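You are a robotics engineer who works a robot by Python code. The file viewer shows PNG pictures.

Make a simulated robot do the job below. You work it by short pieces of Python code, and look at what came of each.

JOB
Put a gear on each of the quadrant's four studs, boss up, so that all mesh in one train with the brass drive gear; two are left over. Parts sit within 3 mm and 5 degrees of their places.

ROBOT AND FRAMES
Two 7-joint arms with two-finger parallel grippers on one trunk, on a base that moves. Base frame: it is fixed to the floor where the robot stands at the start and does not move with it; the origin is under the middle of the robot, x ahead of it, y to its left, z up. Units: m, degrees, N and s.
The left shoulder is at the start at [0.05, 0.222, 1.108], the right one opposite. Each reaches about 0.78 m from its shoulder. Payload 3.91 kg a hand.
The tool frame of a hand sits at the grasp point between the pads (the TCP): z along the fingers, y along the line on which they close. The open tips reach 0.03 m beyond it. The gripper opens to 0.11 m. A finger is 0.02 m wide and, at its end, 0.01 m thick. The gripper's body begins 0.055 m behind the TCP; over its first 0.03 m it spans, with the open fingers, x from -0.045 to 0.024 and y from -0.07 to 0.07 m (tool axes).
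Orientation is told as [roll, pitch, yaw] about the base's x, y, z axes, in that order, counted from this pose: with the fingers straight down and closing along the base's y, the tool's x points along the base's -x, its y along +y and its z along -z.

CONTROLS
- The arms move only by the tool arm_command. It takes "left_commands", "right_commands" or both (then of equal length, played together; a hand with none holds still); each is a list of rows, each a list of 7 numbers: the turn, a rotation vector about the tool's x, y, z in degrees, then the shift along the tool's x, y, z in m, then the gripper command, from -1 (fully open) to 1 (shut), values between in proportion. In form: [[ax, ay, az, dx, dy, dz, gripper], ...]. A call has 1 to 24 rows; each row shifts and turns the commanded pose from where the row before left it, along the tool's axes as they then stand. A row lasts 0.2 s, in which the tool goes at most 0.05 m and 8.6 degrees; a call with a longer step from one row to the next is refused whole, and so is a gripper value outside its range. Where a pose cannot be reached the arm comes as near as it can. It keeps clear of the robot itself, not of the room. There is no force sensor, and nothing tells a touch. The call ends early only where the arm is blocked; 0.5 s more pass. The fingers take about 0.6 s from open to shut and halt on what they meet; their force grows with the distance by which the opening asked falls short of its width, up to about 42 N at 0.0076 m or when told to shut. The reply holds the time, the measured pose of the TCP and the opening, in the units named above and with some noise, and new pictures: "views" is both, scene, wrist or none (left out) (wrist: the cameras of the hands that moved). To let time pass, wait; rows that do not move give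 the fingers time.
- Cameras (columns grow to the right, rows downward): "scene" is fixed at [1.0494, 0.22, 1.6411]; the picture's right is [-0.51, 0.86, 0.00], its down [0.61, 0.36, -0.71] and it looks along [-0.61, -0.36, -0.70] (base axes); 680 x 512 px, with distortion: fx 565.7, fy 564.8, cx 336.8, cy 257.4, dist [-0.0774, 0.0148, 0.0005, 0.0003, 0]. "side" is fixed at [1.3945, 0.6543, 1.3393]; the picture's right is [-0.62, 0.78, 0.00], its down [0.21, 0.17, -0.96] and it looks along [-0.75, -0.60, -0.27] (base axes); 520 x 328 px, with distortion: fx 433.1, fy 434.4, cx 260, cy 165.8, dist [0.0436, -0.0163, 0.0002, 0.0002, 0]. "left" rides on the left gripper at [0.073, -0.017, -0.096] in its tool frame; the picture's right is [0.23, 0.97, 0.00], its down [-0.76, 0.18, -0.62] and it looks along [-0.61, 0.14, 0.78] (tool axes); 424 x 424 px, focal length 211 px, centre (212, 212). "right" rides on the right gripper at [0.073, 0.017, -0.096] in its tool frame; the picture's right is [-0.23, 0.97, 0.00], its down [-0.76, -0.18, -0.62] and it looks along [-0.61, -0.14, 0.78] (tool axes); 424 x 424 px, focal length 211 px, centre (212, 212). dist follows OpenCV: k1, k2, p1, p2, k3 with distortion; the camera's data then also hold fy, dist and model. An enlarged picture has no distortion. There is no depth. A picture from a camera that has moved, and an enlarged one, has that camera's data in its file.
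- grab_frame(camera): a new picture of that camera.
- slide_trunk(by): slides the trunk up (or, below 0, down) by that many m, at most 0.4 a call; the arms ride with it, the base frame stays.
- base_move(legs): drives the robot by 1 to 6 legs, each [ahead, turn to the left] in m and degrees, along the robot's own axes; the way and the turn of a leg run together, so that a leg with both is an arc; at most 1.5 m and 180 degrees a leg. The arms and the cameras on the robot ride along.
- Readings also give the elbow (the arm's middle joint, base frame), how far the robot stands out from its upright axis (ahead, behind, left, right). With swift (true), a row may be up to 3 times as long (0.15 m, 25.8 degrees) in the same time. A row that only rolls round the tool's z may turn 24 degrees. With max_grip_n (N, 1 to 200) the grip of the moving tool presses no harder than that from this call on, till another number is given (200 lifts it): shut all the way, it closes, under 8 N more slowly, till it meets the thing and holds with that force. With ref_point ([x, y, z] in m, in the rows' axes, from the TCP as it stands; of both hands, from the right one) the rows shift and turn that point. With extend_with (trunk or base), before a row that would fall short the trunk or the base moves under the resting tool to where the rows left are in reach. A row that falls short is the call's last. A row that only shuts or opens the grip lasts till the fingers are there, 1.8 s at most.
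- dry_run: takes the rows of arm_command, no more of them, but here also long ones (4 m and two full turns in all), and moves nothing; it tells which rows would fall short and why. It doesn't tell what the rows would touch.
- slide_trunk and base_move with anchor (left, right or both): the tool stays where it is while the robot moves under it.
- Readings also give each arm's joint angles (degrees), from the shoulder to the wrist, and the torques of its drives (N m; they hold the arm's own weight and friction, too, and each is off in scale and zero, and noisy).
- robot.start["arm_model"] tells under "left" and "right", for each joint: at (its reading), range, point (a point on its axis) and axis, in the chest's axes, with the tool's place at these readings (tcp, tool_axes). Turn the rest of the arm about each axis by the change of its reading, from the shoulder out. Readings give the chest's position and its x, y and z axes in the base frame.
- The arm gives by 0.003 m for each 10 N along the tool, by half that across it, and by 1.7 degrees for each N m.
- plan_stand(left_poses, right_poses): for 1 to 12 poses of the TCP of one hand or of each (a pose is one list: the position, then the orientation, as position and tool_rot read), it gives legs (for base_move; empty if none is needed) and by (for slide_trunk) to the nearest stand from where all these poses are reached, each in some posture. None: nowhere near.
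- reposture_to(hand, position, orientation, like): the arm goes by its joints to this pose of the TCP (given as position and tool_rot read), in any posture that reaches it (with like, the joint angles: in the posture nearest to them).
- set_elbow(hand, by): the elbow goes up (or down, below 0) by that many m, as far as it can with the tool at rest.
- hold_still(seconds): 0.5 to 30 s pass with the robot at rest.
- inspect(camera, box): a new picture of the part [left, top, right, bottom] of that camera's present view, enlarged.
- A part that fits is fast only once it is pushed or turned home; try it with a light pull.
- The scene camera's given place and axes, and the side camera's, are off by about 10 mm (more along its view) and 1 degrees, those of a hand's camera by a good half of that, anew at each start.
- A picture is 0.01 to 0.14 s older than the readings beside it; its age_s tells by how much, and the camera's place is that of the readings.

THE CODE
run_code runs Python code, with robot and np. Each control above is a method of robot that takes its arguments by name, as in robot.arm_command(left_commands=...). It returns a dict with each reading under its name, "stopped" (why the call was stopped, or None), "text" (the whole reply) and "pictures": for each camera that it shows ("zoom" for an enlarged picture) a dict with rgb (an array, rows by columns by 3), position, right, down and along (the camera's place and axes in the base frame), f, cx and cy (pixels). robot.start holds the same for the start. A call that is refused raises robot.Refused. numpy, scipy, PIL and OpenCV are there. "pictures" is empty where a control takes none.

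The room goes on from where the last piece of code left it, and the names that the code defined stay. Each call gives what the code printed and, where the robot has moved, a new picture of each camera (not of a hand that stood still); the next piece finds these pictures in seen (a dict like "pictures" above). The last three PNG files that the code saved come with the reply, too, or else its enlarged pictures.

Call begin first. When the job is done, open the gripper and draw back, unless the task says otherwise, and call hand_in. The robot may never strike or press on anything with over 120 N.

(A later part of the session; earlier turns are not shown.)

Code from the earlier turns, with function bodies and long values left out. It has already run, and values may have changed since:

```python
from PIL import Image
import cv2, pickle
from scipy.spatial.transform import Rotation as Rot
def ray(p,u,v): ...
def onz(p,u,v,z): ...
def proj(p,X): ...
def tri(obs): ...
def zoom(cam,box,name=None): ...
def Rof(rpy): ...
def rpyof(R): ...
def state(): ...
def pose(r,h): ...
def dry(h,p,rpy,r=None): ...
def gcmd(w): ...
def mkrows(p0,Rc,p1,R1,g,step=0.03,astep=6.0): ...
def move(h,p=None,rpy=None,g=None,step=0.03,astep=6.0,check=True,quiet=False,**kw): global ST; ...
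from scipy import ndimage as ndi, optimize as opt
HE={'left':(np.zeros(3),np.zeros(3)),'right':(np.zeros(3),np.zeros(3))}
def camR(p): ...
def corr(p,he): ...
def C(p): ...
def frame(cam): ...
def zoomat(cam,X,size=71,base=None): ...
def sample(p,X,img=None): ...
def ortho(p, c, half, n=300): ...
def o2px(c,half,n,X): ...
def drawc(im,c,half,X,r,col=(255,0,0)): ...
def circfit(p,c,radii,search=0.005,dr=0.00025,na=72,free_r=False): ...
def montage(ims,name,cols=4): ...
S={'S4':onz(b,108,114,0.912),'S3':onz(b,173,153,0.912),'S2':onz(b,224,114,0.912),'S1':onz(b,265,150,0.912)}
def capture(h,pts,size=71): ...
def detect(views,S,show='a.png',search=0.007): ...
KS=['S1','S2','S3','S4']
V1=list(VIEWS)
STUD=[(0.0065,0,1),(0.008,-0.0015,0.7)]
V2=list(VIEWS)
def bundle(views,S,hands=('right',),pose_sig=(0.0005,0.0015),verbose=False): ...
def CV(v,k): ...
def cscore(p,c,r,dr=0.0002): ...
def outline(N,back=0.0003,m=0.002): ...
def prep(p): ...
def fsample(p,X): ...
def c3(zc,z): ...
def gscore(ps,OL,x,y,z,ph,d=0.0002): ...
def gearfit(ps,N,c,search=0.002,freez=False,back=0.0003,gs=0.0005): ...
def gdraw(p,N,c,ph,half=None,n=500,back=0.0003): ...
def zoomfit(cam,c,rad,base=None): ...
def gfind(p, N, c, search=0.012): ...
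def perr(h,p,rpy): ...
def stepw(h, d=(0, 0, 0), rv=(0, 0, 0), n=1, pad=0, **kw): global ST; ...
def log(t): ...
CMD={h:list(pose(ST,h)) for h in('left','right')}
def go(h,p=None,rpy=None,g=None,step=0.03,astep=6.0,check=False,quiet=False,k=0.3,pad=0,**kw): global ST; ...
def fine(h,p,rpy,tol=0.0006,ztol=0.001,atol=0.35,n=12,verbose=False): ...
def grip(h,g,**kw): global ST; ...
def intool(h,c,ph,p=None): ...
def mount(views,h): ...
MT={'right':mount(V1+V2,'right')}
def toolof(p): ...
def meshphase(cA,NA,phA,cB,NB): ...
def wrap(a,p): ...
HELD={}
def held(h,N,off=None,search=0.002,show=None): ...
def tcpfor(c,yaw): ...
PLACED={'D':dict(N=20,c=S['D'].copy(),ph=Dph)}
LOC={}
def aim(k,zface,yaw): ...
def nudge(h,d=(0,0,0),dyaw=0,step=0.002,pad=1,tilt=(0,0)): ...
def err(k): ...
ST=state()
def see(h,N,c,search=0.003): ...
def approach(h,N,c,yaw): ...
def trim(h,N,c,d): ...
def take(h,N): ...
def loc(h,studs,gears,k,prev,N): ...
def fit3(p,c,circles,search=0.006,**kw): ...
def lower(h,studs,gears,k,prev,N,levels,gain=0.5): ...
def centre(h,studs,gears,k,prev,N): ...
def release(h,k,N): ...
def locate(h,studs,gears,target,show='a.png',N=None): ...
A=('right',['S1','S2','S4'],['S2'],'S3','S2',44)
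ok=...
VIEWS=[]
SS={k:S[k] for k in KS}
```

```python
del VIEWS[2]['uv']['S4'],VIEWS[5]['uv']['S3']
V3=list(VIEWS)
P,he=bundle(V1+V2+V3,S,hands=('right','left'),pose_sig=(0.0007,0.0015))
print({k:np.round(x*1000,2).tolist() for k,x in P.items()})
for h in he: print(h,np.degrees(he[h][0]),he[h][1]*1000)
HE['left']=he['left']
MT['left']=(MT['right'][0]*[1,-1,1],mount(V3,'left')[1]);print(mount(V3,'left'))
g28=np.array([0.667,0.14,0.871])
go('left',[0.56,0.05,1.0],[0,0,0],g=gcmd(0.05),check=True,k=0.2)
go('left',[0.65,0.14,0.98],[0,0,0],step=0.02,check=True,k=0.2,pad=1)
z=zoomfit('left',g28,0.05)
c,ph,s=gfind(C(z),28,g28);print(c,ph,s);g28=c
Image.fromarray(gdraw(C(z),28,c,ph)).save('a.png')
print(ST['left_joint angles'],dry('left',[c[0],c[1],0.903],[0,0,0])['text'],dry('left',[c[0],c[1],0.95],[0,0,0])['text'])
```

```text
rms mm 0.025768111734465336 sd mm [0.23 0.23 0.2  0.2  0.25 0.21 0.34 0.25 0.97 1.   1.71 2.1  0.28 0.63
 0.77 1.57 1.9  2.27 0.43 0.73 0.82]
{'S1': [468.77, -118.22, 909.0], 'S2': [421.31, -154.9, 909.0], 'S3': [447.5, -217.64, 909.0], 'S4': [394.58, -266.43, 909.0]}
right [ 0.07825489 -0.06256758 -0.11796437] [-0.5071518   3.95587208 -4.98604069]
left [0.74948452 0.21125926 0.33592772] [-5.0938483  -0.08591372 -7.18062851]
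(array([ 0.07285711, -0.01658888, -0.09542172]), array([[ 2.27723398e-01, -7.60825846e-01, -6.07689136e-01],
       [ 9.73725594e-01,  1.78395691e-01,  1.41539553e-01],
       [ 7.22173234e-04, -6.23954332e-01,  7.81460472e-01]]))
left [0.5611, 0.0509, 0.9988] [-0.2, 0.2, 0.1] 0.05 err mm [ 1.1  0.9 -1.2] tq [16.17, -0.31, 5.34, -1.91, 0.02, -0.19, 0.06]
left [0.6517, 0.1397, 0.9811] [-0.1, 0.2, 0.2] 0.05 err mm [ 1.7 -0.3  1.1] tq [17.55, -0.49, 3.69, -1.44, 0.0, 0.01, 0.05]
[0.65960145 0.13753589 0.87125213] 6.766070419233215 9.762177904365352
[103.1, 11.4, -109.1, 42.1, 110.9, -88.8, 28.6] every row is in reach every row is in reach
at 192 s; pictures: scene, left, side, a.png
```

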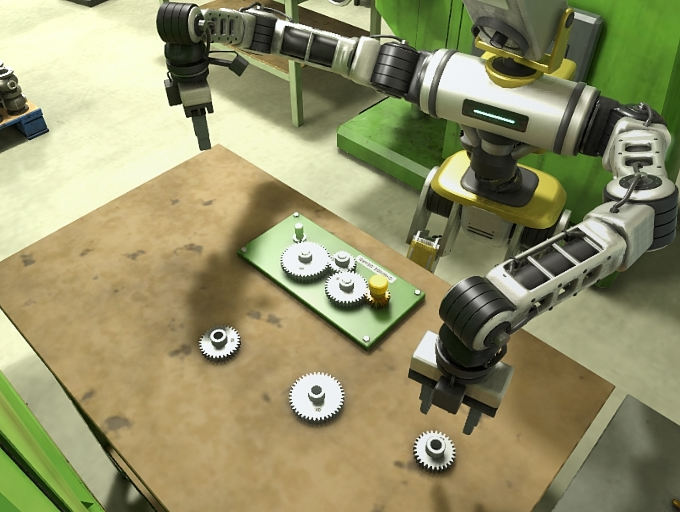

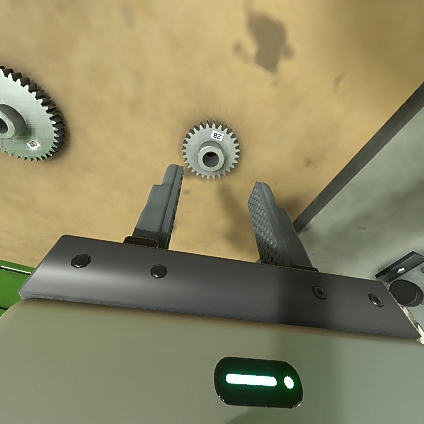

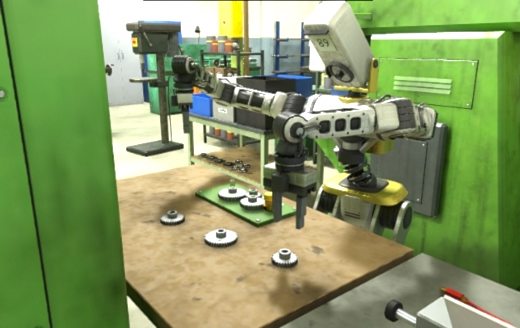

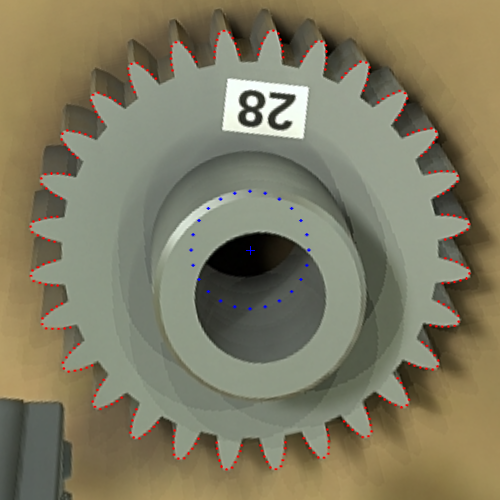

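```python
c,d=approach('left',28,g28,0)
c,d=trim('left',28,c,d)
z=zoom('left',[140,110,290,260],'b.png')
```

```text
left [0.6591, 0.1387, 0.9404] [-0.1, 0.2, 0.2] 0.05 err mm [-0.5  1.2 -1.6] tq [17.73, -0.16, 3.69, -1.5, 0.0, 0.01, 0.01]
gear 28 [660.4 136.7 869.9] ph 6.98 score 10.1 gear - tcp [  0.77  -1.86 -71.56] rpy [-0.12  0.05  0.24]
left [0.6609, 0.1354, 0.9139] [-0.1, 0.1, 0.2] 0.05 err mm [ 0.6 -0.5 -0.2] tq [17.85, -0.84, 3.7, -1.87, 0.11, -0.13, -0.02]
gear 28 [660.4 137.  870.3] ph 6.87 score 9.2 gear - tcp [ -0.87   0.5  -43.03] rpy [0.04 0.07 0.18]
left [0.6604, 0.1375, 0.9053] [-0.1, 0.2, 0.2] 0.05 err mm [1.  1.1 0.7] tq [18.09, -1.1, 3.63, -1.83, 0.04, -0.02, 0.0]
gear 28 [660.  137.1 870.6] ph 6.81 score 7.9 gear - tcp [ -0.53  -0.35 -35.07] rpy [-0.05  0.13  0.15]
left [0.6593, 0.136, 0.9042] [-0.1, 0.1, 0.2] 0.05 err mm [ 0.2 -0.2  0.6] tq [17.68, -0.29, 3.59, -1.73, 0.06, -0.03, 0.0]
gear 28 [659.7 137.4 871.3] ph 6.82 score 7.6 gear - tcp [  0.3    0.48 -33.56] rpy [-0.09  0.19  0.12]
at 196 s; pictures: scene, left, side, a.png, b.png
```

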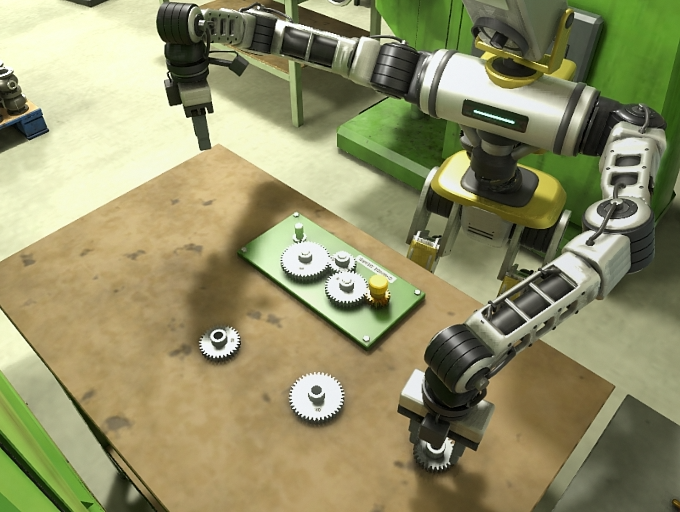

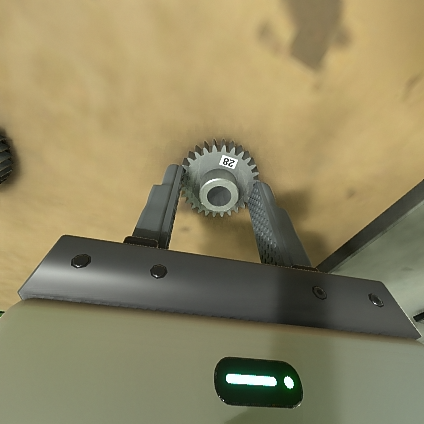

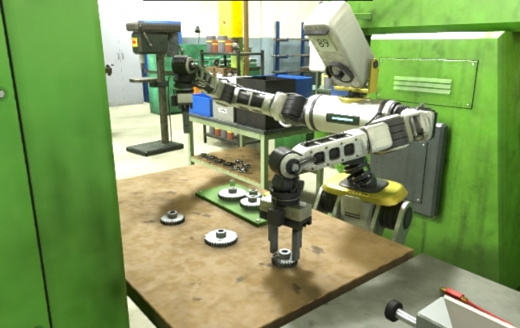

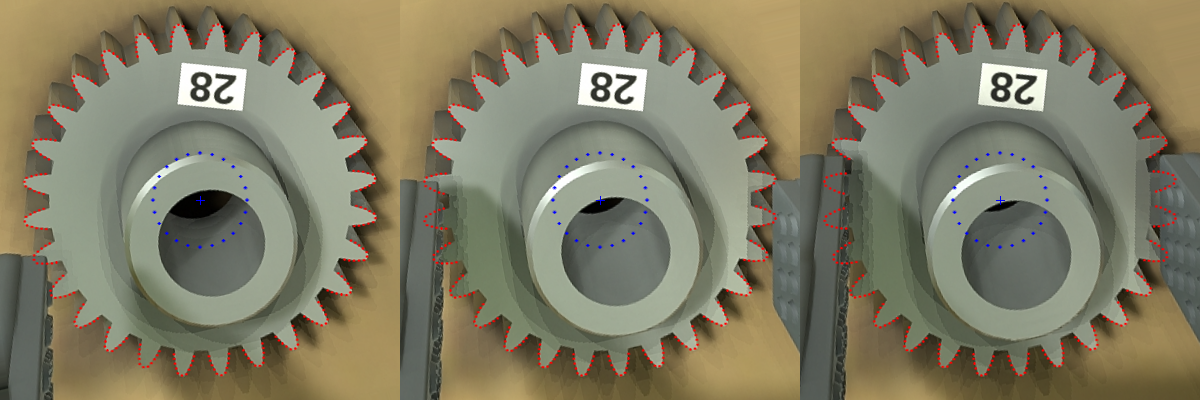

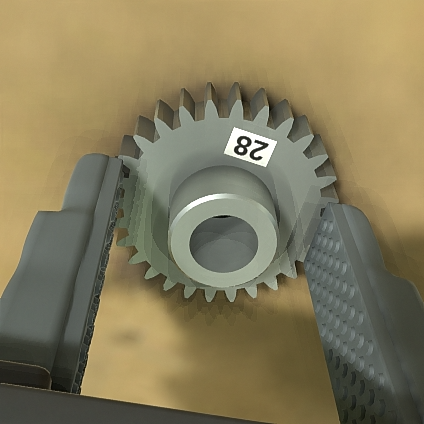

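```python
im=take('left',28)
assert 0.024<ST['left_grip_width']<0.028 and abs(HELD['off'][2]-0.0337)<0.002
go('left',[0.64,0.135,0.95],[0,0,0],step=0.01,k=0.1,check=True)
go('left',[0.52,0.078,0.95],[0,0,0],step=0.02,k=0.2,check=True,pad=1)
print(robot.dry_run(left_commands=[[0,0,0,*map(float,CMD['left'][1].T@np.array([0.395-0.52,-0.266-0.078,0.03])),1]])['text'])
Image.fromarray(held('left',28)).save('a.png')
```

```text
grip 0.0342 [0.6594, 0.1361, 0.9041] [-0.1, 0.1, 0.2] None
grip 0.0264 [0.6595, 0.136, 0.9042] [0.0, 0.0, 0.2] None
left [0.66, 0.1364, 0.9231] [-0.1, 0.0, 0.2] 0.0263 err mm [ 0.9  0.2 -0.5] tq [19.86, -1.02, 4.12, -1.93, 0.09, -0.14, -0.01]
held [660.29 134.8  889.63] ph 6.81 score 6.5 off [-0.33 -0.72 32.8 ] rel 6.58
left [0.6409, 0.1345, 0.9506] [-0.1, 0.0, 0.2] 0.0263 err mm [ 0.9 -0.5  0.6] tq [18.92, -0.63, 5.06, -2.23, 0.17, -0.19, -0.05]
left [0.5192, 0.078, 0.9491] [0.0, 0.0, 0.2] 0.0263 err mm [-0.8  0.  -0.9] tq [15.5, 0.03, 6.8, -2.24, 0.17, -0.15, -0.05]
left hand would fall short: row 1 (row 1: joint 2 at its end (1 is at the shoulder); short by 0.074 m and 0.0 degrees; no clear posture reaches the last pose from here; it does with the tool turned by [-30.0, 0.0, 0.0] degrees about the base axes; with extend_with the robot looks for a place from which the rows are in reach)
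held [519.37  76.38 914.82] ph 6.67 score 6.7 off [-0.38 -0.73 32.9 ] rel 6.51
at 202 s; pictures: scene, left, side, a.png
```

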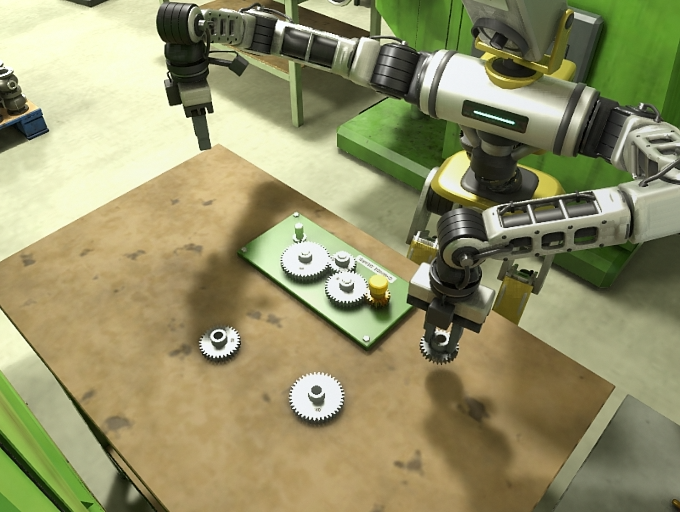

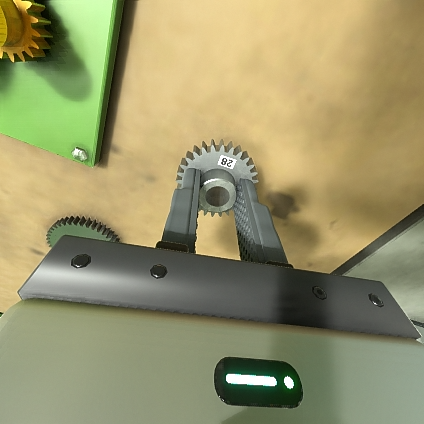

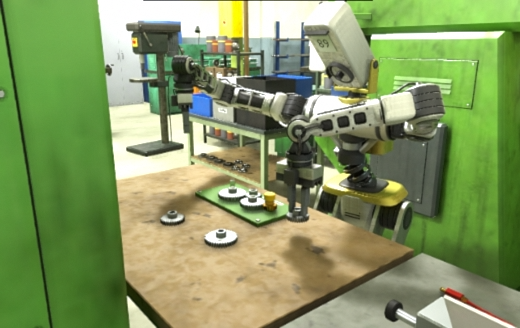

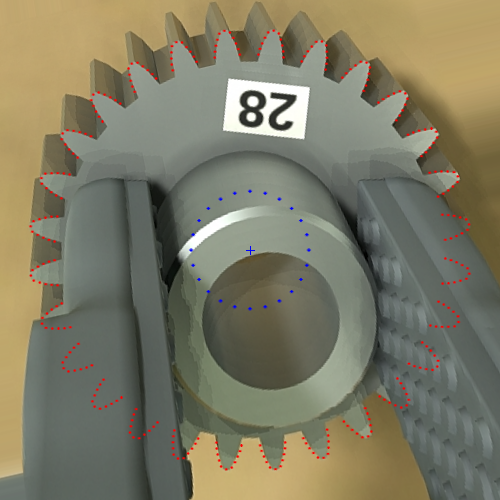

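```python
go('left',[0.52,0.078,0.915],[0,0,0],step=0.007,k=0.15,pad=1)
go('left',[0.52,0.078,0.9033],[0,0,0],step=0.002,k=0,pad=1)
held('left',28)
grip('left',gcmd(0.05))
nudge('left',[0,0,0.03],step=0.008)
nudge('left',[0,0,0.06],step=0.02)
go('left',[0.42,0.33,1.13],[0,0,0],g=-1.0,check=True,k=0.2)
g28=np.array([0.52,0.077,0.871])
go('right',[0.47,-0.2,1.03],[0,0,-35],g=gcmd(0.05),check=True,k=0.2)
go('right',[0.52,0.077,0.99],[0,0,-30],check=True,k=0.2,pad=1)
c,d,im=see('right',28,g28,0.006);g28=c
Image.fromarray(im).save('a.png')
```

```text
left [0.519, 0.0758, 0.9153] [-0.1, 0.1, 0.2] 0.0263 err mm [-1.  -2.2  0.3] tq [16.43, -0.28, 6.63, -1.68, 0.1, -0.12, 0.02]
left [0.5189, 0.0785, 0.9037] [0.1, 0.0, 0.2] 0.0263 err mm [-1.1  0.5  0.4] tq [13.85, -0.65, 5.73, -1.29, 0.2, 0.11, 0.07]
held [519.95  77.77 869.53] ph 6.67 score 7.2 off [-0.25 -0.76 32.66] rel 6.51
grip 0.0502 [0.5191, 0.0786, 0.9023] [0.2, 0.0, -0.3] None
left [0.5209, 0.0797, 0.9333] [0.2, 0.0, -0.3] 0.0502 err mm [0.9 1.7 0. ] tq [14.91, -0.95, 5.8, -1.87, 0.11, -0.14, -0.03]
left [0.5186, 0.0797, 0.9935] [0.2, 0.0, -0.3] 0.0502 err mm [-1.4  1.7  0.2] tq [13.99, -0.85, 5.84, -2.27, 0.1, -0.08, 0.03]
left [0.4174, 0.3309, 1.127] [-0.1, -0.2, -0.3] 0.1099 err mm [-2.6  0.9 -3. ] tq [8.4, -6.58, 5.17, -1.8, 0.02, -0.11, 0.05]
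right [0.469, -0.1988, 1.0304] [-0.2, 0.1, -35.3] 0.0505 err mm [-1.   1.2  0.4] tq [9.14, -1.34, 6.18, -0.86, -0.05, -0.07, -0.08]
right [0.5186, 0.0767, 0.9892] [0.0, 0.0, -29.9] 0.0505 err mm [-1.4 -0.3 -0.8] tq [12.56, 1.56, 5.27, -1.03, -0.01, -0.06, 0.04]
gear 28 [519.1  77.3 870.6] ph 6.52 score 11.3 gear - tcp [   1.6     1.22 -117.42] rpy [ 2.000e-02  1.300e-01 -2.997e+01]
at 215 s; pictures: scene, right, left, side, a.png
```

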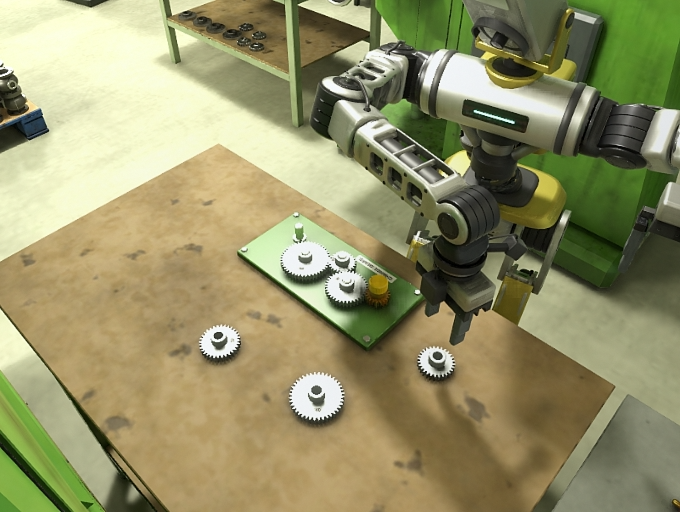

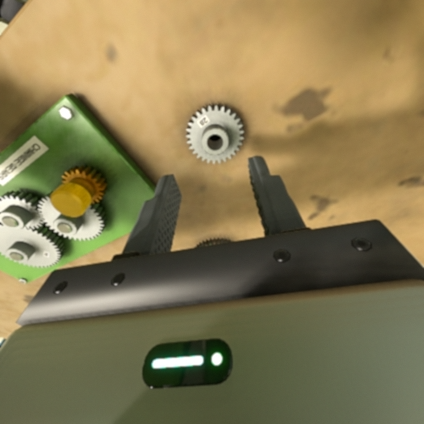

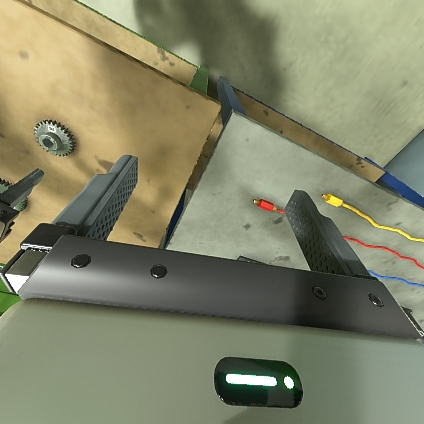

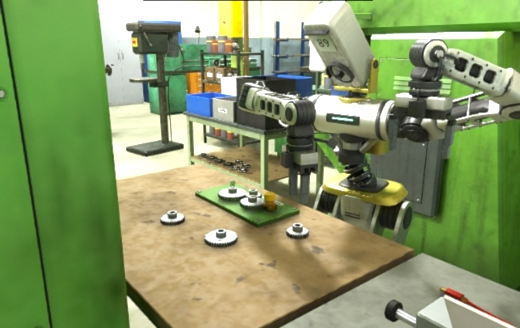

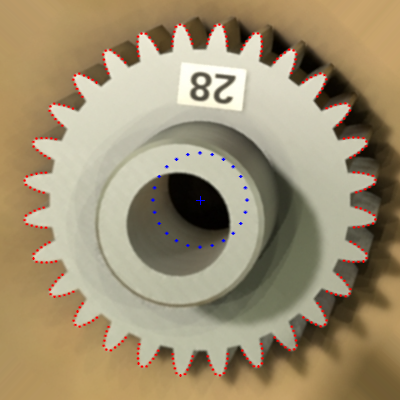

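```python
c,d=approach('right',28,g28,-30)
c,d=trim('right',28,c,d)
im=take('right',28)
assert 0.024<ST['right_grip_width']<0.028 and abs(HELD['off'][2]-0.0337)<0.002
nudge('right',[0,0,0.075],step=0.015)
for y in (-10,-25,-40,-55,-70,-85,-100):
    out=[]
    for zz in (0.96,0.925):
        Rc=Rof([0,0,y]);p0=np.array([*S['S4'][:2],zz]);M=Rc@MT['right'][1]
        p=C(dict(cam='right',position=p0+Rc@MT['right'][0],right=M[:,0],down=M[:,1],along=M[:,2],f=211.3,cx=212,cy=212))
        out.append(np.round(proj(p,np.array([S[k] for k in ('S1','S2','S3')]))).astype(int).tolist())
    print(y,out)
```

```text
right [0.5175, 0.0761, 0.9401] [0.0, 0.0, -29.9] 0.0505 err mm [-1.6 -1.2 -1.9] tq [12.36, 1.8, 5.34, -0.4, -0.08, -0.01, 0.01]
gear 28 [519.3  76.3 868.6] ph 6.67 score 10.0 gear - tcp [  2.12   0.95 -71.78] rpy [ 3.000e-02  2.000e-02 -2.993e+01]
right [0.5205, 0.0781, 0.9154] [0.0, 0.0, -29.9] 0.0505 err mm [-0.4  0.1  1.6] tq [12.48, 0.93, 5.61, -0.49, 0.01, -0.02, 0.01]
gear 28 [520.2  77.9 869.4] ph 6.62 score 8.9 gear - tcp [ 4.000e-02  1.300e-01 -4.508e+01] rpy [  0.09   0.06 -29.95]
right [0.5192, 0.0773, 0.9024] [0.1, 0.0, -29.9] 0.0505 err mm [-1.8 -0.8  0.1] tq [12.11, 1.7, 5.24, -0.65, 0.0, 0.05, 0.01]
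gear 28 [519.6  77.6 870.2] ph 6.67 score 7.8 gear - tcp [  0.08  -0.56 -31.85] rpy [  0.13   0.1  -29.86]
right [0.5204, 0.0763, 0.9022] [0.0, 0.0, -29.9] 0.0505 err mm [-0.6 -1.5 -1. ] tq [12.61, 1.63, 5.57, -0.45, 0.05, 0.1, -0.08]
gear 28 [521.6  76.7 870.4] ph 6.66 score 7.5 gear - tcp [  0.25   0.16 -31.39] rpy [  0.     0.1  -29.96]
right [0.5197, 0.0788, 0.9044] [0.0, 0.0, -29.9] 0.0505 err mm [-1.5  0.9 -0.1] tq [12.89, 0.58, 5.59, -1.16, 0.05, 0.13, -0.06]
gear 28 [521.1  77.9 871.5] ph 6.73 score 7.5 gear - tcp [ -0.29   0.26 -32.49] rpy [  0.06   0.18 -29.89]
right [0.5204, 0.0784, 0.905] [0.0, 0.0, -29.9] 0.0505 err mm [-0.6  0.3 -0.1] tq [12.6, 1.76, 5.65, -0.66, 0.05, 0.12, 0.0]
gear 28 [520.3  77.6 872.4] ph 6.67 score 7.8 gear - tcp [ -0.42  -0.69 -33.34] rpy [  0.05   0.09 -29.91]
grip 0.0338 [0.5204, 0.0784, 0.9051] [0.0, 0.0, -29.9] None
grip 0.026 [0.5205, 0.0785, 0.905] [0.0, 0.0, -29.9] None
right [0.5196, 0.0782, 0.9264] [0.0, 0.0, -29.9] 0.026 err mm [-1.4  0.1  1.3] tq [13.55, 1.58, 6.6, -1.14, 0.03, 0.09, -0.03]
held [519.55  76.65 891.8 ] ph 6.53 score 7.2 off [-0.19 -0.22 34.23] rel 10.67
right [0.5199, 0.0777, 1.0009] [0.0, 0.0, -29.9] 0.026 err mm [-1.1 -0.4  0.8] tq [13.27, 2.88, 6.28, -1.28, 0.04, 0.13, -0.05]
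-10 [[[416, 177], [368, 142], [288, 197]], [[454, 203], [401, 163], [301, 223]]]
-25 [[[449, 122], [375, 98], [300, 179]], [[504, 140], [415, 112], [316, 204]]]
-40 [[[474, 47], [368, 48], [307, 157]], [[552, 47], [414, 50], [326, 180]]]
-55 [[[482, -52], [343, -2], [308, 133]], [[586, -89], [388, -18], [329, 153]]]
-70 [[[455, -168], [299, -44], [301, 108]], [[580, -278], [331, -77], [323, 123]]]
-85 [[[377, -279], [238, -67], [286, 84]], [[486, -494], [248, -111], [306, 94]]]
-100 [[[248, -340], [172, -63], [263, 64]], [[276, -630], [155, -105], [277, 70]]]
at 225 s; pictures: scene, right, side, a.png
```

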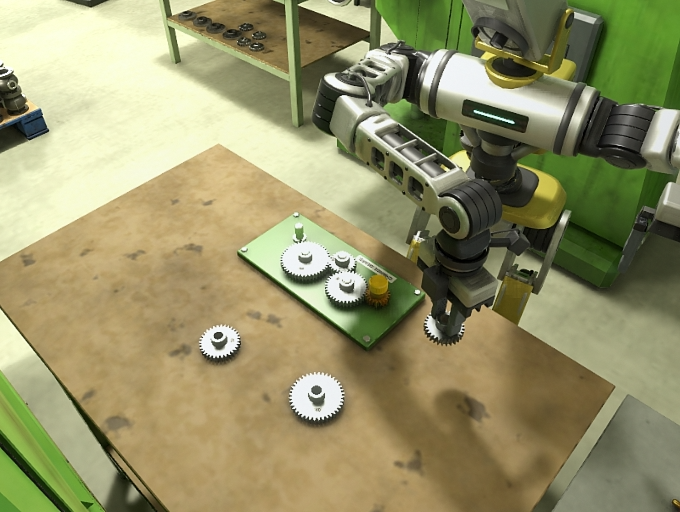

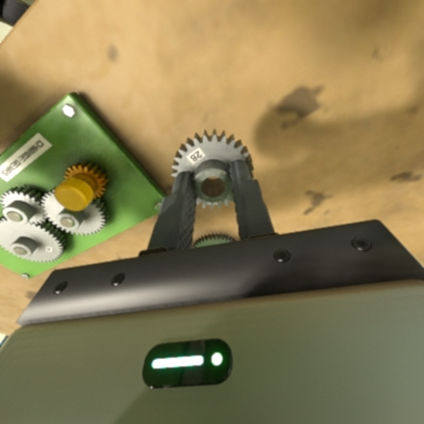

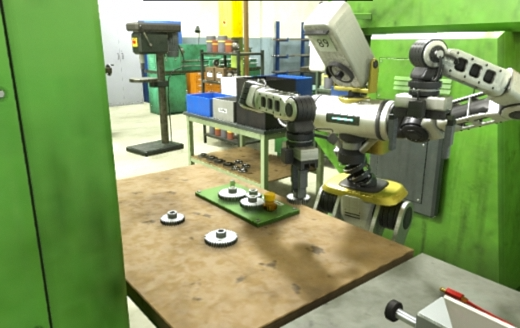

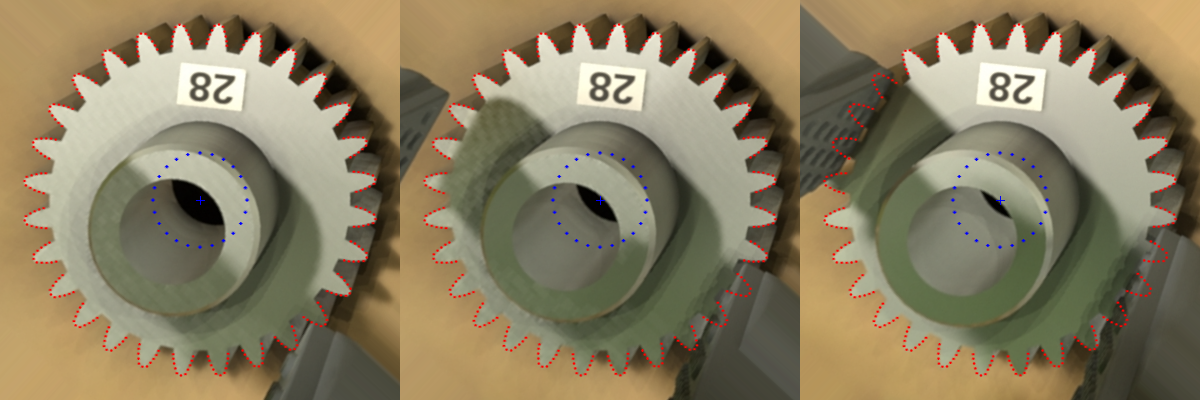

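```python
want=meshphase(S['S3'],44,PLACED['S3']['ph'],S['S4'],28)
yaw=-41+wrap(want-HELD['rel']+41,360/28);print(want,yaw)
go('right',tcpfor([*S['S4'][:2],0.965],yaw),[0,0,yaw],step=0.02,check=True,k=0.2,pad=1)
go('right',tcpfor([*S['S4'][:2],0.935],yaw),[0,0,yaw],step=0.007,k=0.2,pad=1)
A=('right',['S2','S3'],['S3'],'S4','S3',28)
loc(*A)
if lower(*A,[0.9255],gain=0.8): print(centre(*A))
```

```text
11.442789643374319 -37.79453935932624
right [0.3957, -0.2658, 1.0003] [-0.1, 0.3, -37.6] 0.026 err mm [1.  0.4 1.1] tq [6.87, -2.99, 6.16, -1.29, 0.0, 0.14, 0.02]
right [0.3939, -0.2667, 0.9688] [-0.2, 0.3, -37.6] 0.026 err mm [-0.8 -0.5 -0.4] tq [7.35, -1.94, 6.34, -0.3, 0.07, 0.09, -0.03]
    bias [ 1.32 -0.5   0.83] res 0.9 | gear - stud mm [ 0.1  -0.59] face z 935.8 ph 11.71 {'S3': 1.44}
    phase to go -0.18 off [-0.24 -0.22 34.24]
right [0.3969, -0.2646, 0.9601] [-0.2, 0.3, -37.6] 0.026 err mm [2.5 1.2 1.2] tq [7.12, -2.15, 6.09, -0.68, 0.0, 0.02, -0.07]
    bias [ 0.6  -0.81  0.78] res 0.8 | gear - stud mm [0.72 0.31] face z 925.5 ph 11.74 {'S3': 1.48}
    phase to go -0.28 off [-0.25 -0.21 34.28]
right [0.3947, -0.2666, 0.9596] [-0.2, 0.3, -37.6] 0.026 err mm [ 0.8 -0.5  0.7] tq [7.43, -2.96, 6.43, -0.91, 0.05, 0.13, -0.02]
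    bias [ 0.45  0.15 -0.04] res 0.7 | gear - stud mm [-0.26 -0.43] face z 925.2 ph 11.7 {'S3': 1.44}
    phase to go -0.18 off [-0.21 -0.2  34.2 ]
right [0.3949, -0.2667, 0.9595] [-0.2, 0.3, -37.6] 0.026 err mm [ 0.8 -1.   0.6] tq [6.97, -2.69, 6.34, -0.44, 0.0, 0.07, -0.01]
    bias [0.58 0.45 0.3 ] res 0.8 | gear - stud mm [-0.05 -0.28] face z 925.5 ph 11.7 {'S3': 1.44}
    phase to go -0.17 off [-0.21 -0.2  34.2 ]
True
at 233 s; pictures: scene, right, side, a.png
```

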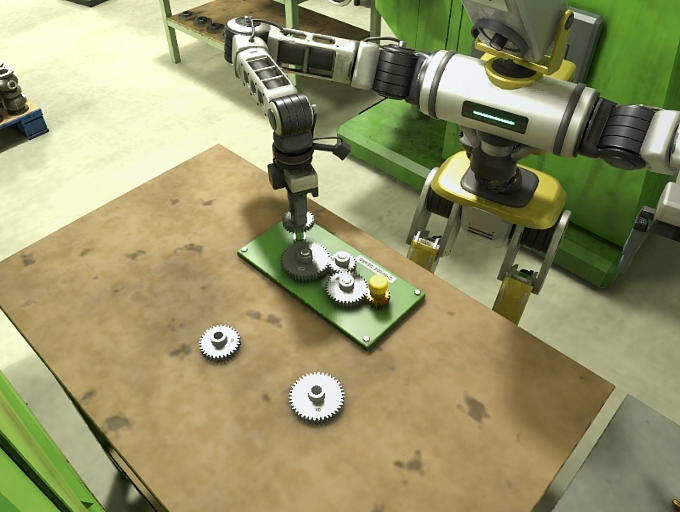

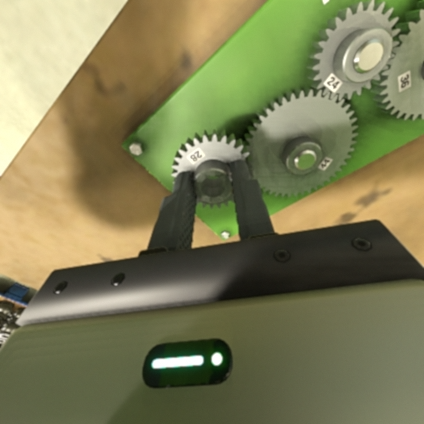

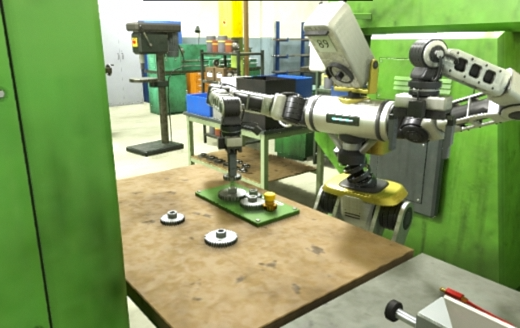

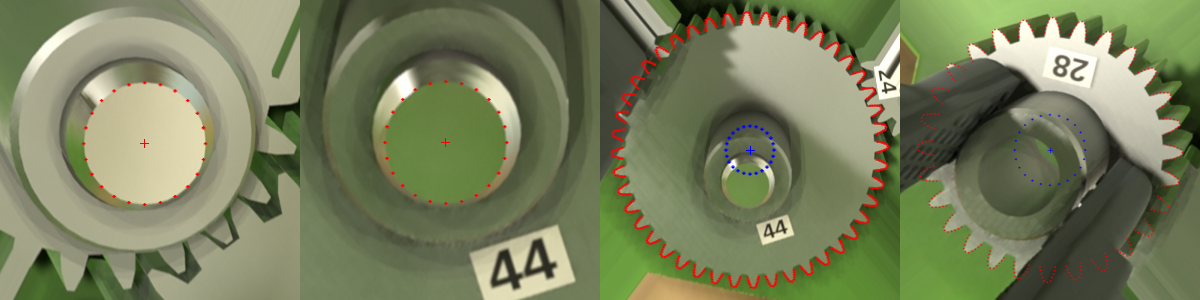

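```python
ok=lower(*A,[0.922,0.918,0.912,0.9065])
if ok and abs(LOC['dph'])<0.5:
    ok=lower(*A,[0.9025,0.899,0.8945,0.8913],gain=0.3)
print(ok)
z=zoom('right',[160,80,370,260],'b.png')
```

```text
right [0.3947, -0.266, 0.9556] [-0.2, 0.2, -38.2] 0.026 err mm [ 0.6 -0.4  0.2] tq [7.12, -2.71, 6.11, -0.48, -0.02, -0.01, -0.04]
    bias [-0.69  0.57 -0.01] res 0.7 | gear - stud mm [-0.19  0.27] face z 922.3 ph 11.22 {'S3': 1.52}
    phase to go 0.18 off [-0.19 -0.19 34.15]
right [0.3936, -0.2649, 0.9521] [-0.1, 0.2, -38.2] 0.026 err mm [-0.6  0.8  1.1] tq [7.12, -1.88, 6.16, -0.29, -0.02, 0.05, -0.01]
    bias [ 1.12 -0.59  0.4 ] res 0.8 | gear - stud mm [-0.02  0.38] face z 918.3 ph 11.19 {'S3': 1.4}
    phase to go 0.4 off [-0.2  -0.2  34.17]
right [0.3956, -0.2657, 0.9457] [-0.3, -0.2, -37.6] 0.026 err mm [1.4 0.2 1. ] tq [7.26, -2.1, 6.21, -0.22, -0.04, 0.0, -0.02]
    bias [0.66 0.72 0.72] res 0.8 | gear - stud mm [0.33 0.1 ] face z 911.8 ph 11.82 {'S3': 1.49}
    phase to go -0.38 off [-0.11 -0.15 34.05]
right [0.3953, -0.2671, 0.9409] [-0.3, -0.1, -37.6] 0.026 err mm [ 1.3 -1.1  1.5] tq [7.16, -1.72, 6.2, -0.25, -0.15, 0.0, 0.03]
    bias [0.62 0.4  0.3 ] res 0.7 | gear - stud mm [ 0.43 -0.11] face z 907.0 ph 11.9 {'S3': 1.56}
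    phase to go -0.56 off [-0.13 -0.15 34.07]
True
at 237 s; pictures: scene, right, side, a.png, b.png
```

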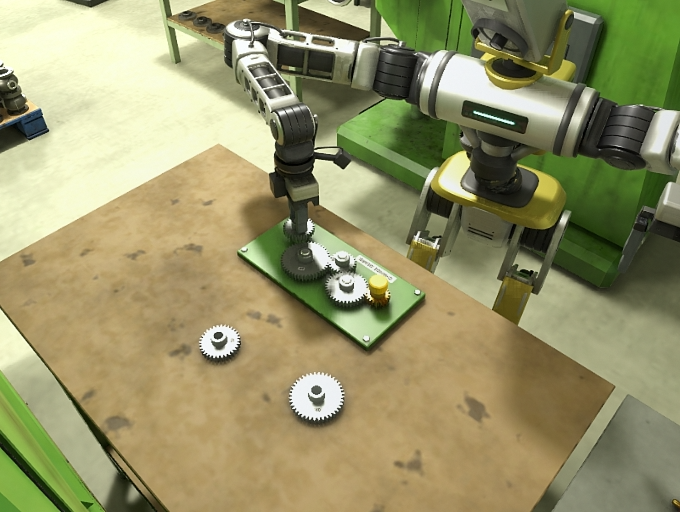

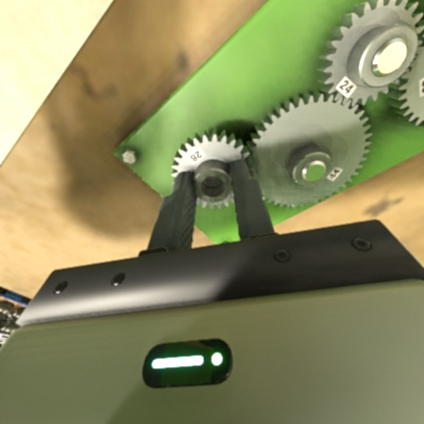

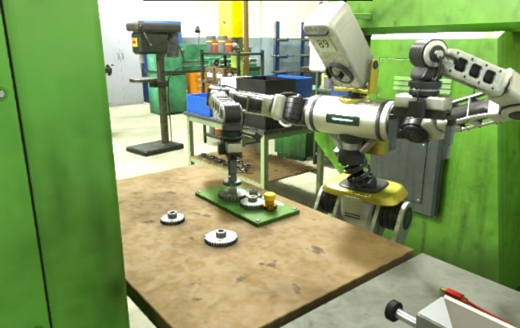

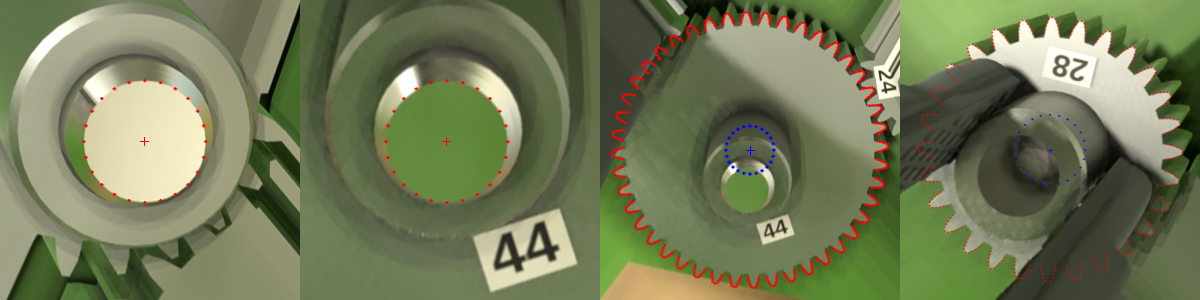

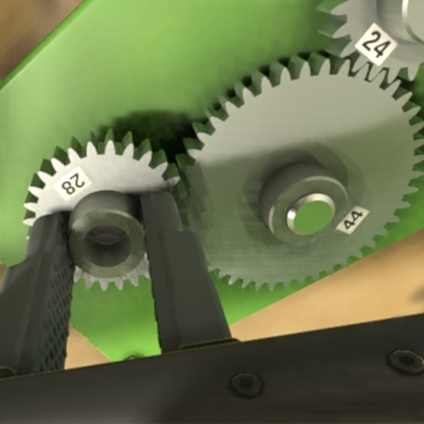

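```python
for i in range(3):
    if abs(LOC['dph'])<0.35: break
    nudge('right',[0,0,0],dyaw=np.sign(LOC['dph'])*0.15);loc(*A)
LOC['dph0']=LOC['dph']
if abs(LOC['dph'])<0.5:
    LOC['dph']=0
    ok=lower(*A,[0.9025,0.899,0.8945,0.8913],gain=0.3);print(ok)
z=zoom('right',[160,80,370,260],'b.png')
```

```text
right [0.3954, -0.2671, 0.9409] [-0.1, 0.0, -38.2] 0.026 err mm [ 1.4 -1.1  1.5] tq [8.21, -2.17, 6.63, -0.34, -0.08, -0.06, -0.07]
    bias [ 0.1   0.08 -0.56] res 0.7 | gear - stud mm [0.32 0.03] face z 906.2 ph 11.21 {'S3': 1.44}
    phase to go 0.31 off [-0.13 -0.17 34.09]
right [0.3965, -0.2657, 0.9374] [0.0, 0.0, -38.2] 0.026 err mm [2.6 0.3 1.7] tq [7.48, -2.73, 6.82, -0.52, -0.33, -0.44, 0.03]
    bias [-0.14  0.01  0.71] res 0.9 | gear - stud mm [0.3  0.18] face z 904.4 ph 11.2 {'S3': 1.47}
    phase to go 0.28 off [-0.13 -0.18 34.09]
held up
False
at 238 s; pictures: scene, side, a.png, b.png
```

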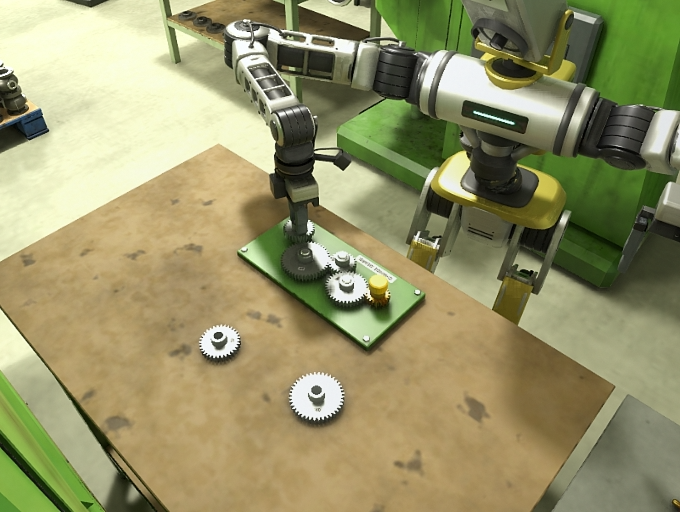

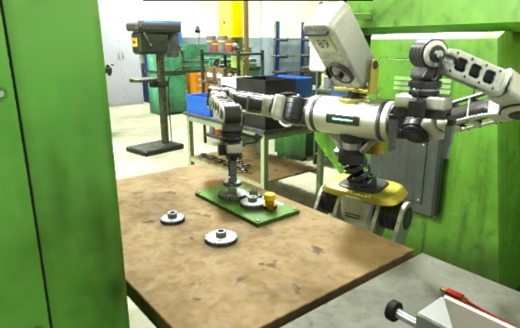

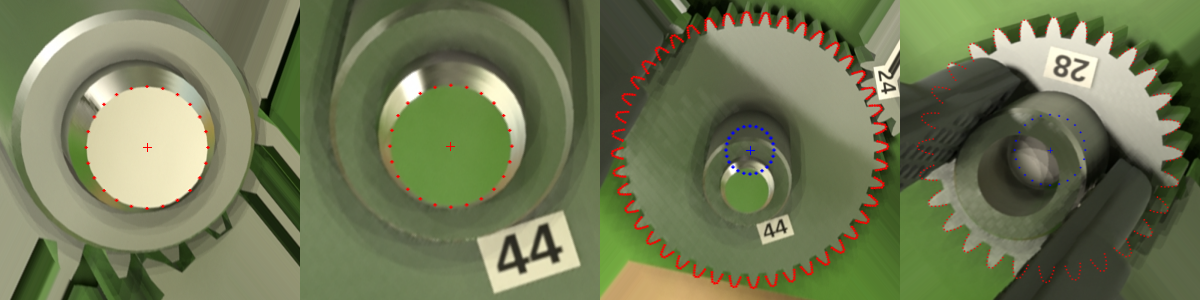

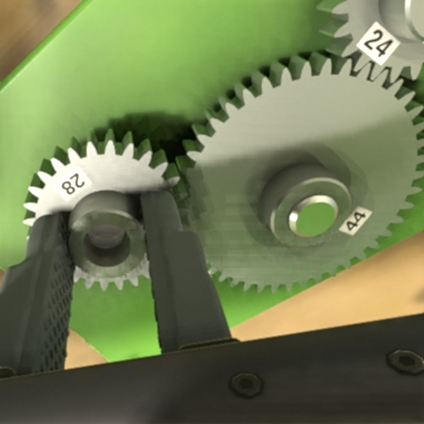

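```python
nudge('right',[0.0005,0,-0.001],step=0.001);loc(*A)
nudge('right',[0,0,-0.002],step=0.001);loc(*A)
z=zoom('right',[160,80,370,260],'b.png')
```

```text
right [0.3948, -0.2661, 0.9352] [-0.1, 0.0, -38.2] 0.026 err mm [ 0.4 -0.1  0.5] tq [7.29, -2.66, 6.79, -0.91, -0.39, -0.58, -0.05]
    bias [ 0.19 -0.5   1.55] res 1.0 | gear - stud mm [0.35 0.24] face z 902.6 ph 11.21 {'S3': 1.49}
    phase to go 0.23 off [-0.13 -0.18 34.09]
right [0.3951, -0.2655, 0.9344] [-0.1, 0.0, -38.2] 0.026 err mm [0.7 0.5 1.7] tq [7.68, -2.68, 6.93, -0.66, -0.38, -0.58, -0.03]
    bias [0.44 0.14 1.02] res 1.0 | gear - stud mm [0.25 0.29] face z 899.9 ph 11.24 {'S3': 1.46}
    phase to go 0.25 off [-0.12 -0.18 34.05]
at 240 s; pictures: scene, right, side, a.png, b.png
```

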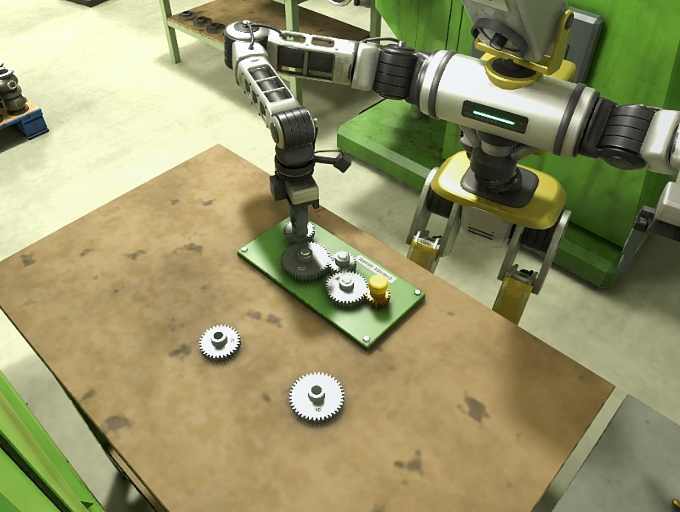

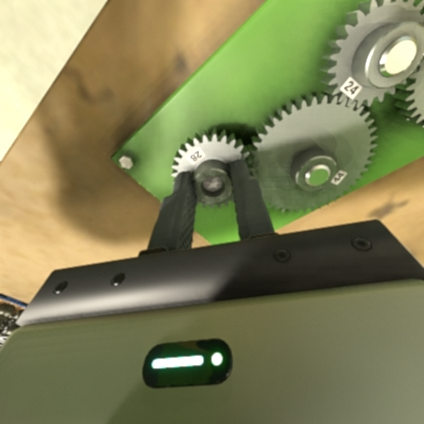

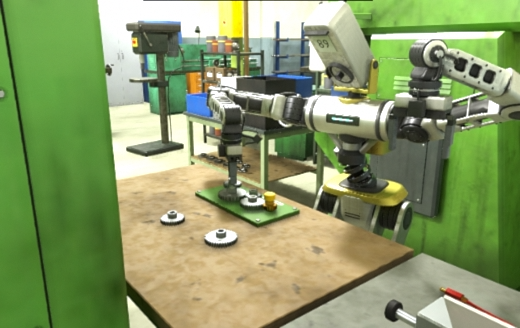

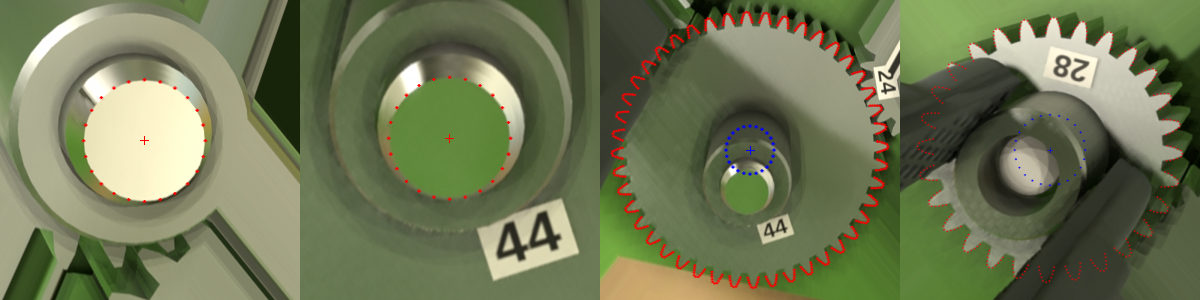

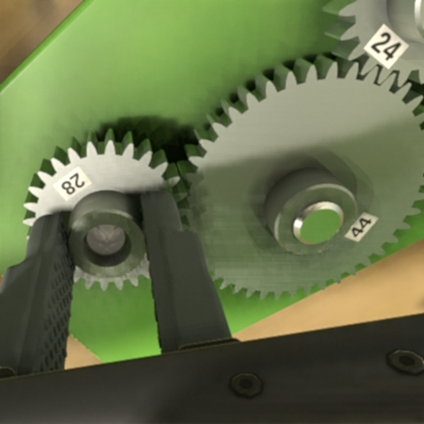

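```python
nudge('right',[-0.0008,-0.0005,-0.003],step=0.001);loc(*A)
LOC['dph']=0
print(lower(*A,[0.894,0.8915],gain=0.3))
z=zoom('right',[160,80,370,260],'b.png')
```

```text
right [0.3946, -0.2659, 0.9295] [0.0, -0.1, -38.1] 0.026 err mm [ 1.   0.6 -0.2] tq [7.22, -1.65, 6.32, -0.15, -0.04, 0.01, -0.07]
    bias [ 0.23 -0.93  0.41] res 0.7 | gear - stud mm [0.19 0.17] face z 896.8 ph 11.17 {'S3': 1.43}
    phase to go 0.38 off [-0.11 -0.17 34.06]
right [0.3946, -0.2666, 0.9271] [0.0, -0.1, -38.1] 0.026 err mm [ 1.  -0.1  0.2] tq [6.8, -2.39, 5.87, -0.22, -0.05, 0.22, 0.02]
    bias [-0.02  0.27  0.86] res 1.0 | gear - stud mm [-0.25 -0.06] face z 894.4 ph 11.11 {'S3': 1.4}
    phase to go 0.47 off [-0.09 -0.16 34.03]
right [0.3935, -0.2661, 0.9262] [0.0, -0.1, -38.1] 0.026 err mm [-0.2  0.4  2.2] tq [7.25, -2.25, 6.13, -0.29, 0.04, 0.09, -0.02]
    bias [0.15 0.36 0.23] res 0.8 | gear - stud mm [ 0.12 -0.26] face z 891.2 ph 11.22 {'S3': 1.48}
    phase to go 0.24 off [-0.11 -0.16 34.06]
True
at 243 s; pictures: scene, right, side, a.png, b.png
```

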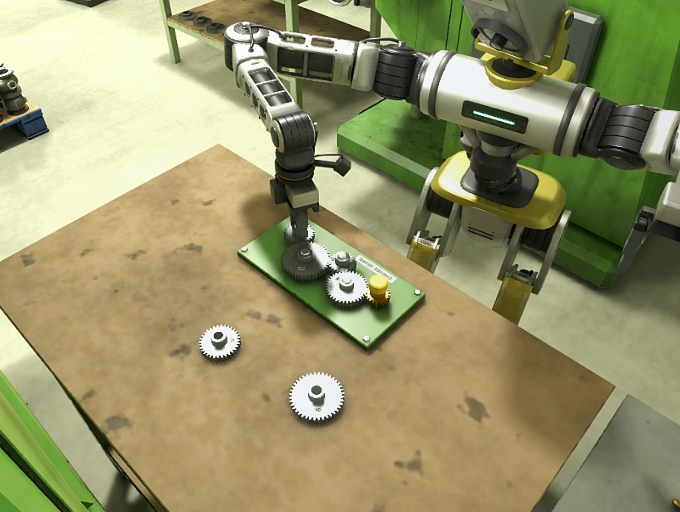

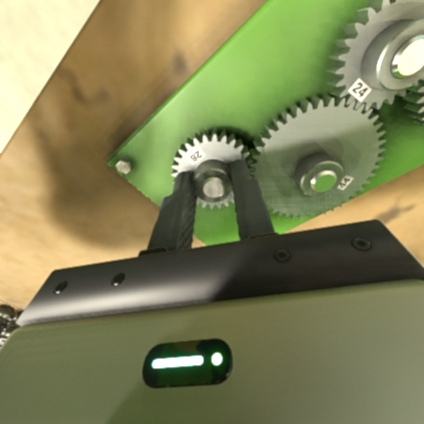

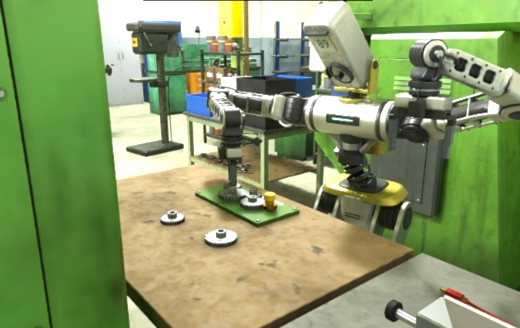

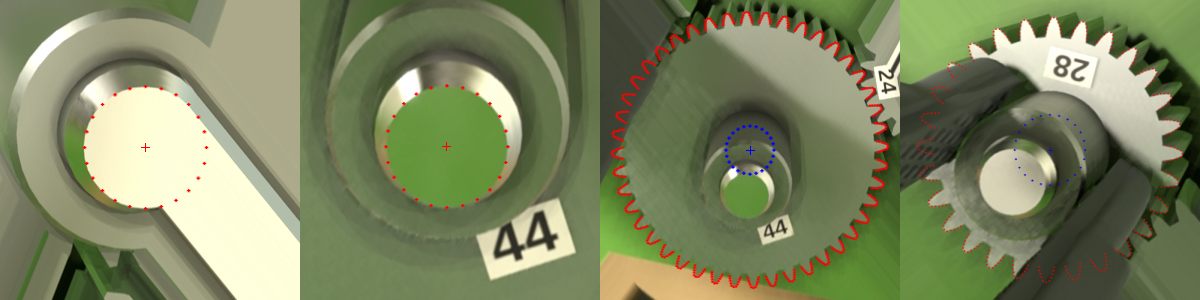

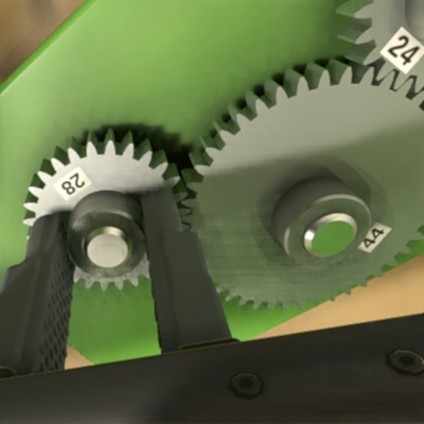

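```python
release('right','S4',28)
go('right',[0.49,-0.18,1.03],[0,0,0],g=-1.0,check=True,k=0.2,pad=2);ST=state()
b=frame('right');FIN={}
for k in ['D']+KS:
    g=PLACED[k];z=zoomfit('right',g['c'],g['N']*0.001+0.006,base=b)
    c,ph,s=gearfit([C(z)],g['N'],g['c'],search=0.004,freez=True,back=0.0005)
    FIN[k]=(c,ph);t=''
    if k!='D':
        X,s2=fit3(C(zoomat('right',S[k],base=b)),S[k],STUD);t='gear-stud mm %s'%np.round((c-X)[:2]*1000,2)
    print(k,g['N'],np.round(c*1000,1),'ph',round(ph,2),'score',round(s,1),t)
ims=[];ch=['D']+KS
for a,b_ in zip(ch,ch[1:]):
    Na,Nb=PLACED[a]['N'],PLACED[b_]['N'];m=(FIN[a][0]*Nb+FIN[b_][0]*Na)/(Na+Nb)
    print(a,b_,'centre distance',round(np.linalg.norm((FIN[a][0]-FIN[b_][0])[:2])*1000,2),'should',Na+Nb,'phase err deg',round(wrap(meshphase(FIN[a][0],Na,FIN[a][1],FIN[b_][0],Nb)-FIN[b_][1],360/Nb),2))
    ims.append(ortho(C(zoomat('right',m,base=b)),m,0.018,360))
montage(ims,'a.png',4)
zoom('side',[190,165,310,235],'b.png')
zoom('scene',[265,205,410,325],'c.png')
```

```text
grip 0.0402 [0.3939, -0.2653, 0.9235] [0.0, -0.1, -38.1] None
right [0.3939, -0.2659, 0.9546] [0.0, -0.1, -38.1] 0.0402 err mm [0.2 0.6 0.6] tq [6.75, -2.69, 5.85, -0.5, 0.06, 0.1, -0.01]
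right [0.395, -0.2658, 0.9988] [0.0, -0.1, -38.1] 0.0402 err mm [ 1.3  0.7 -0.2] tq [6.11, -3.56, 5.57, -1.21, 0.05, -0.07, -0.02]
[ 394.7 -267.5  891.8] 11.286245686943362 11.009950585396272
right [0.4905, -0.178, 1.0287] [0.2, 0.0, 0.0] 0.11 err mm [ 0.5  2.  -1.3] tq [10.54, -0.51, 6.2, -0.95, -0.09, -0.02, 0.03]
D 20 [457.6 -63.7 891.2] ph 5.83 score 6.9 
S1 36 [ 470.3 -118.1  890.8] ph 1.66 score 10.8 gear-stud mm [0.25 0.05]
S2 24 [ 423.  -154.9  891.4] ph 9.52 score 14.2 gear-stud mm [0.32 0.16]
S3 44 [ 449.1 -217.7  890.8] ph 1.45 score 9.7 gear-stud mm [ 0.13 -0.23]
S4 28 [ 396.3 -266.9  890.4] ph 11.26 score 8.0 gear-stud mm [ 0.01 -0.63]
D S1 centre distance 55.91 should 56 phase err deg 0.51
S1 S2 centre distance 59.9 should 60 phase err deg 0.28
S2 S3 centre distance 67.99 should 68 phase err deg -0.44
S3 S4 centre distance 72.11 should 72 phase err deg 0.56
at 249 s; pictures: scene, right, side, a.png, b.png, c.png
```

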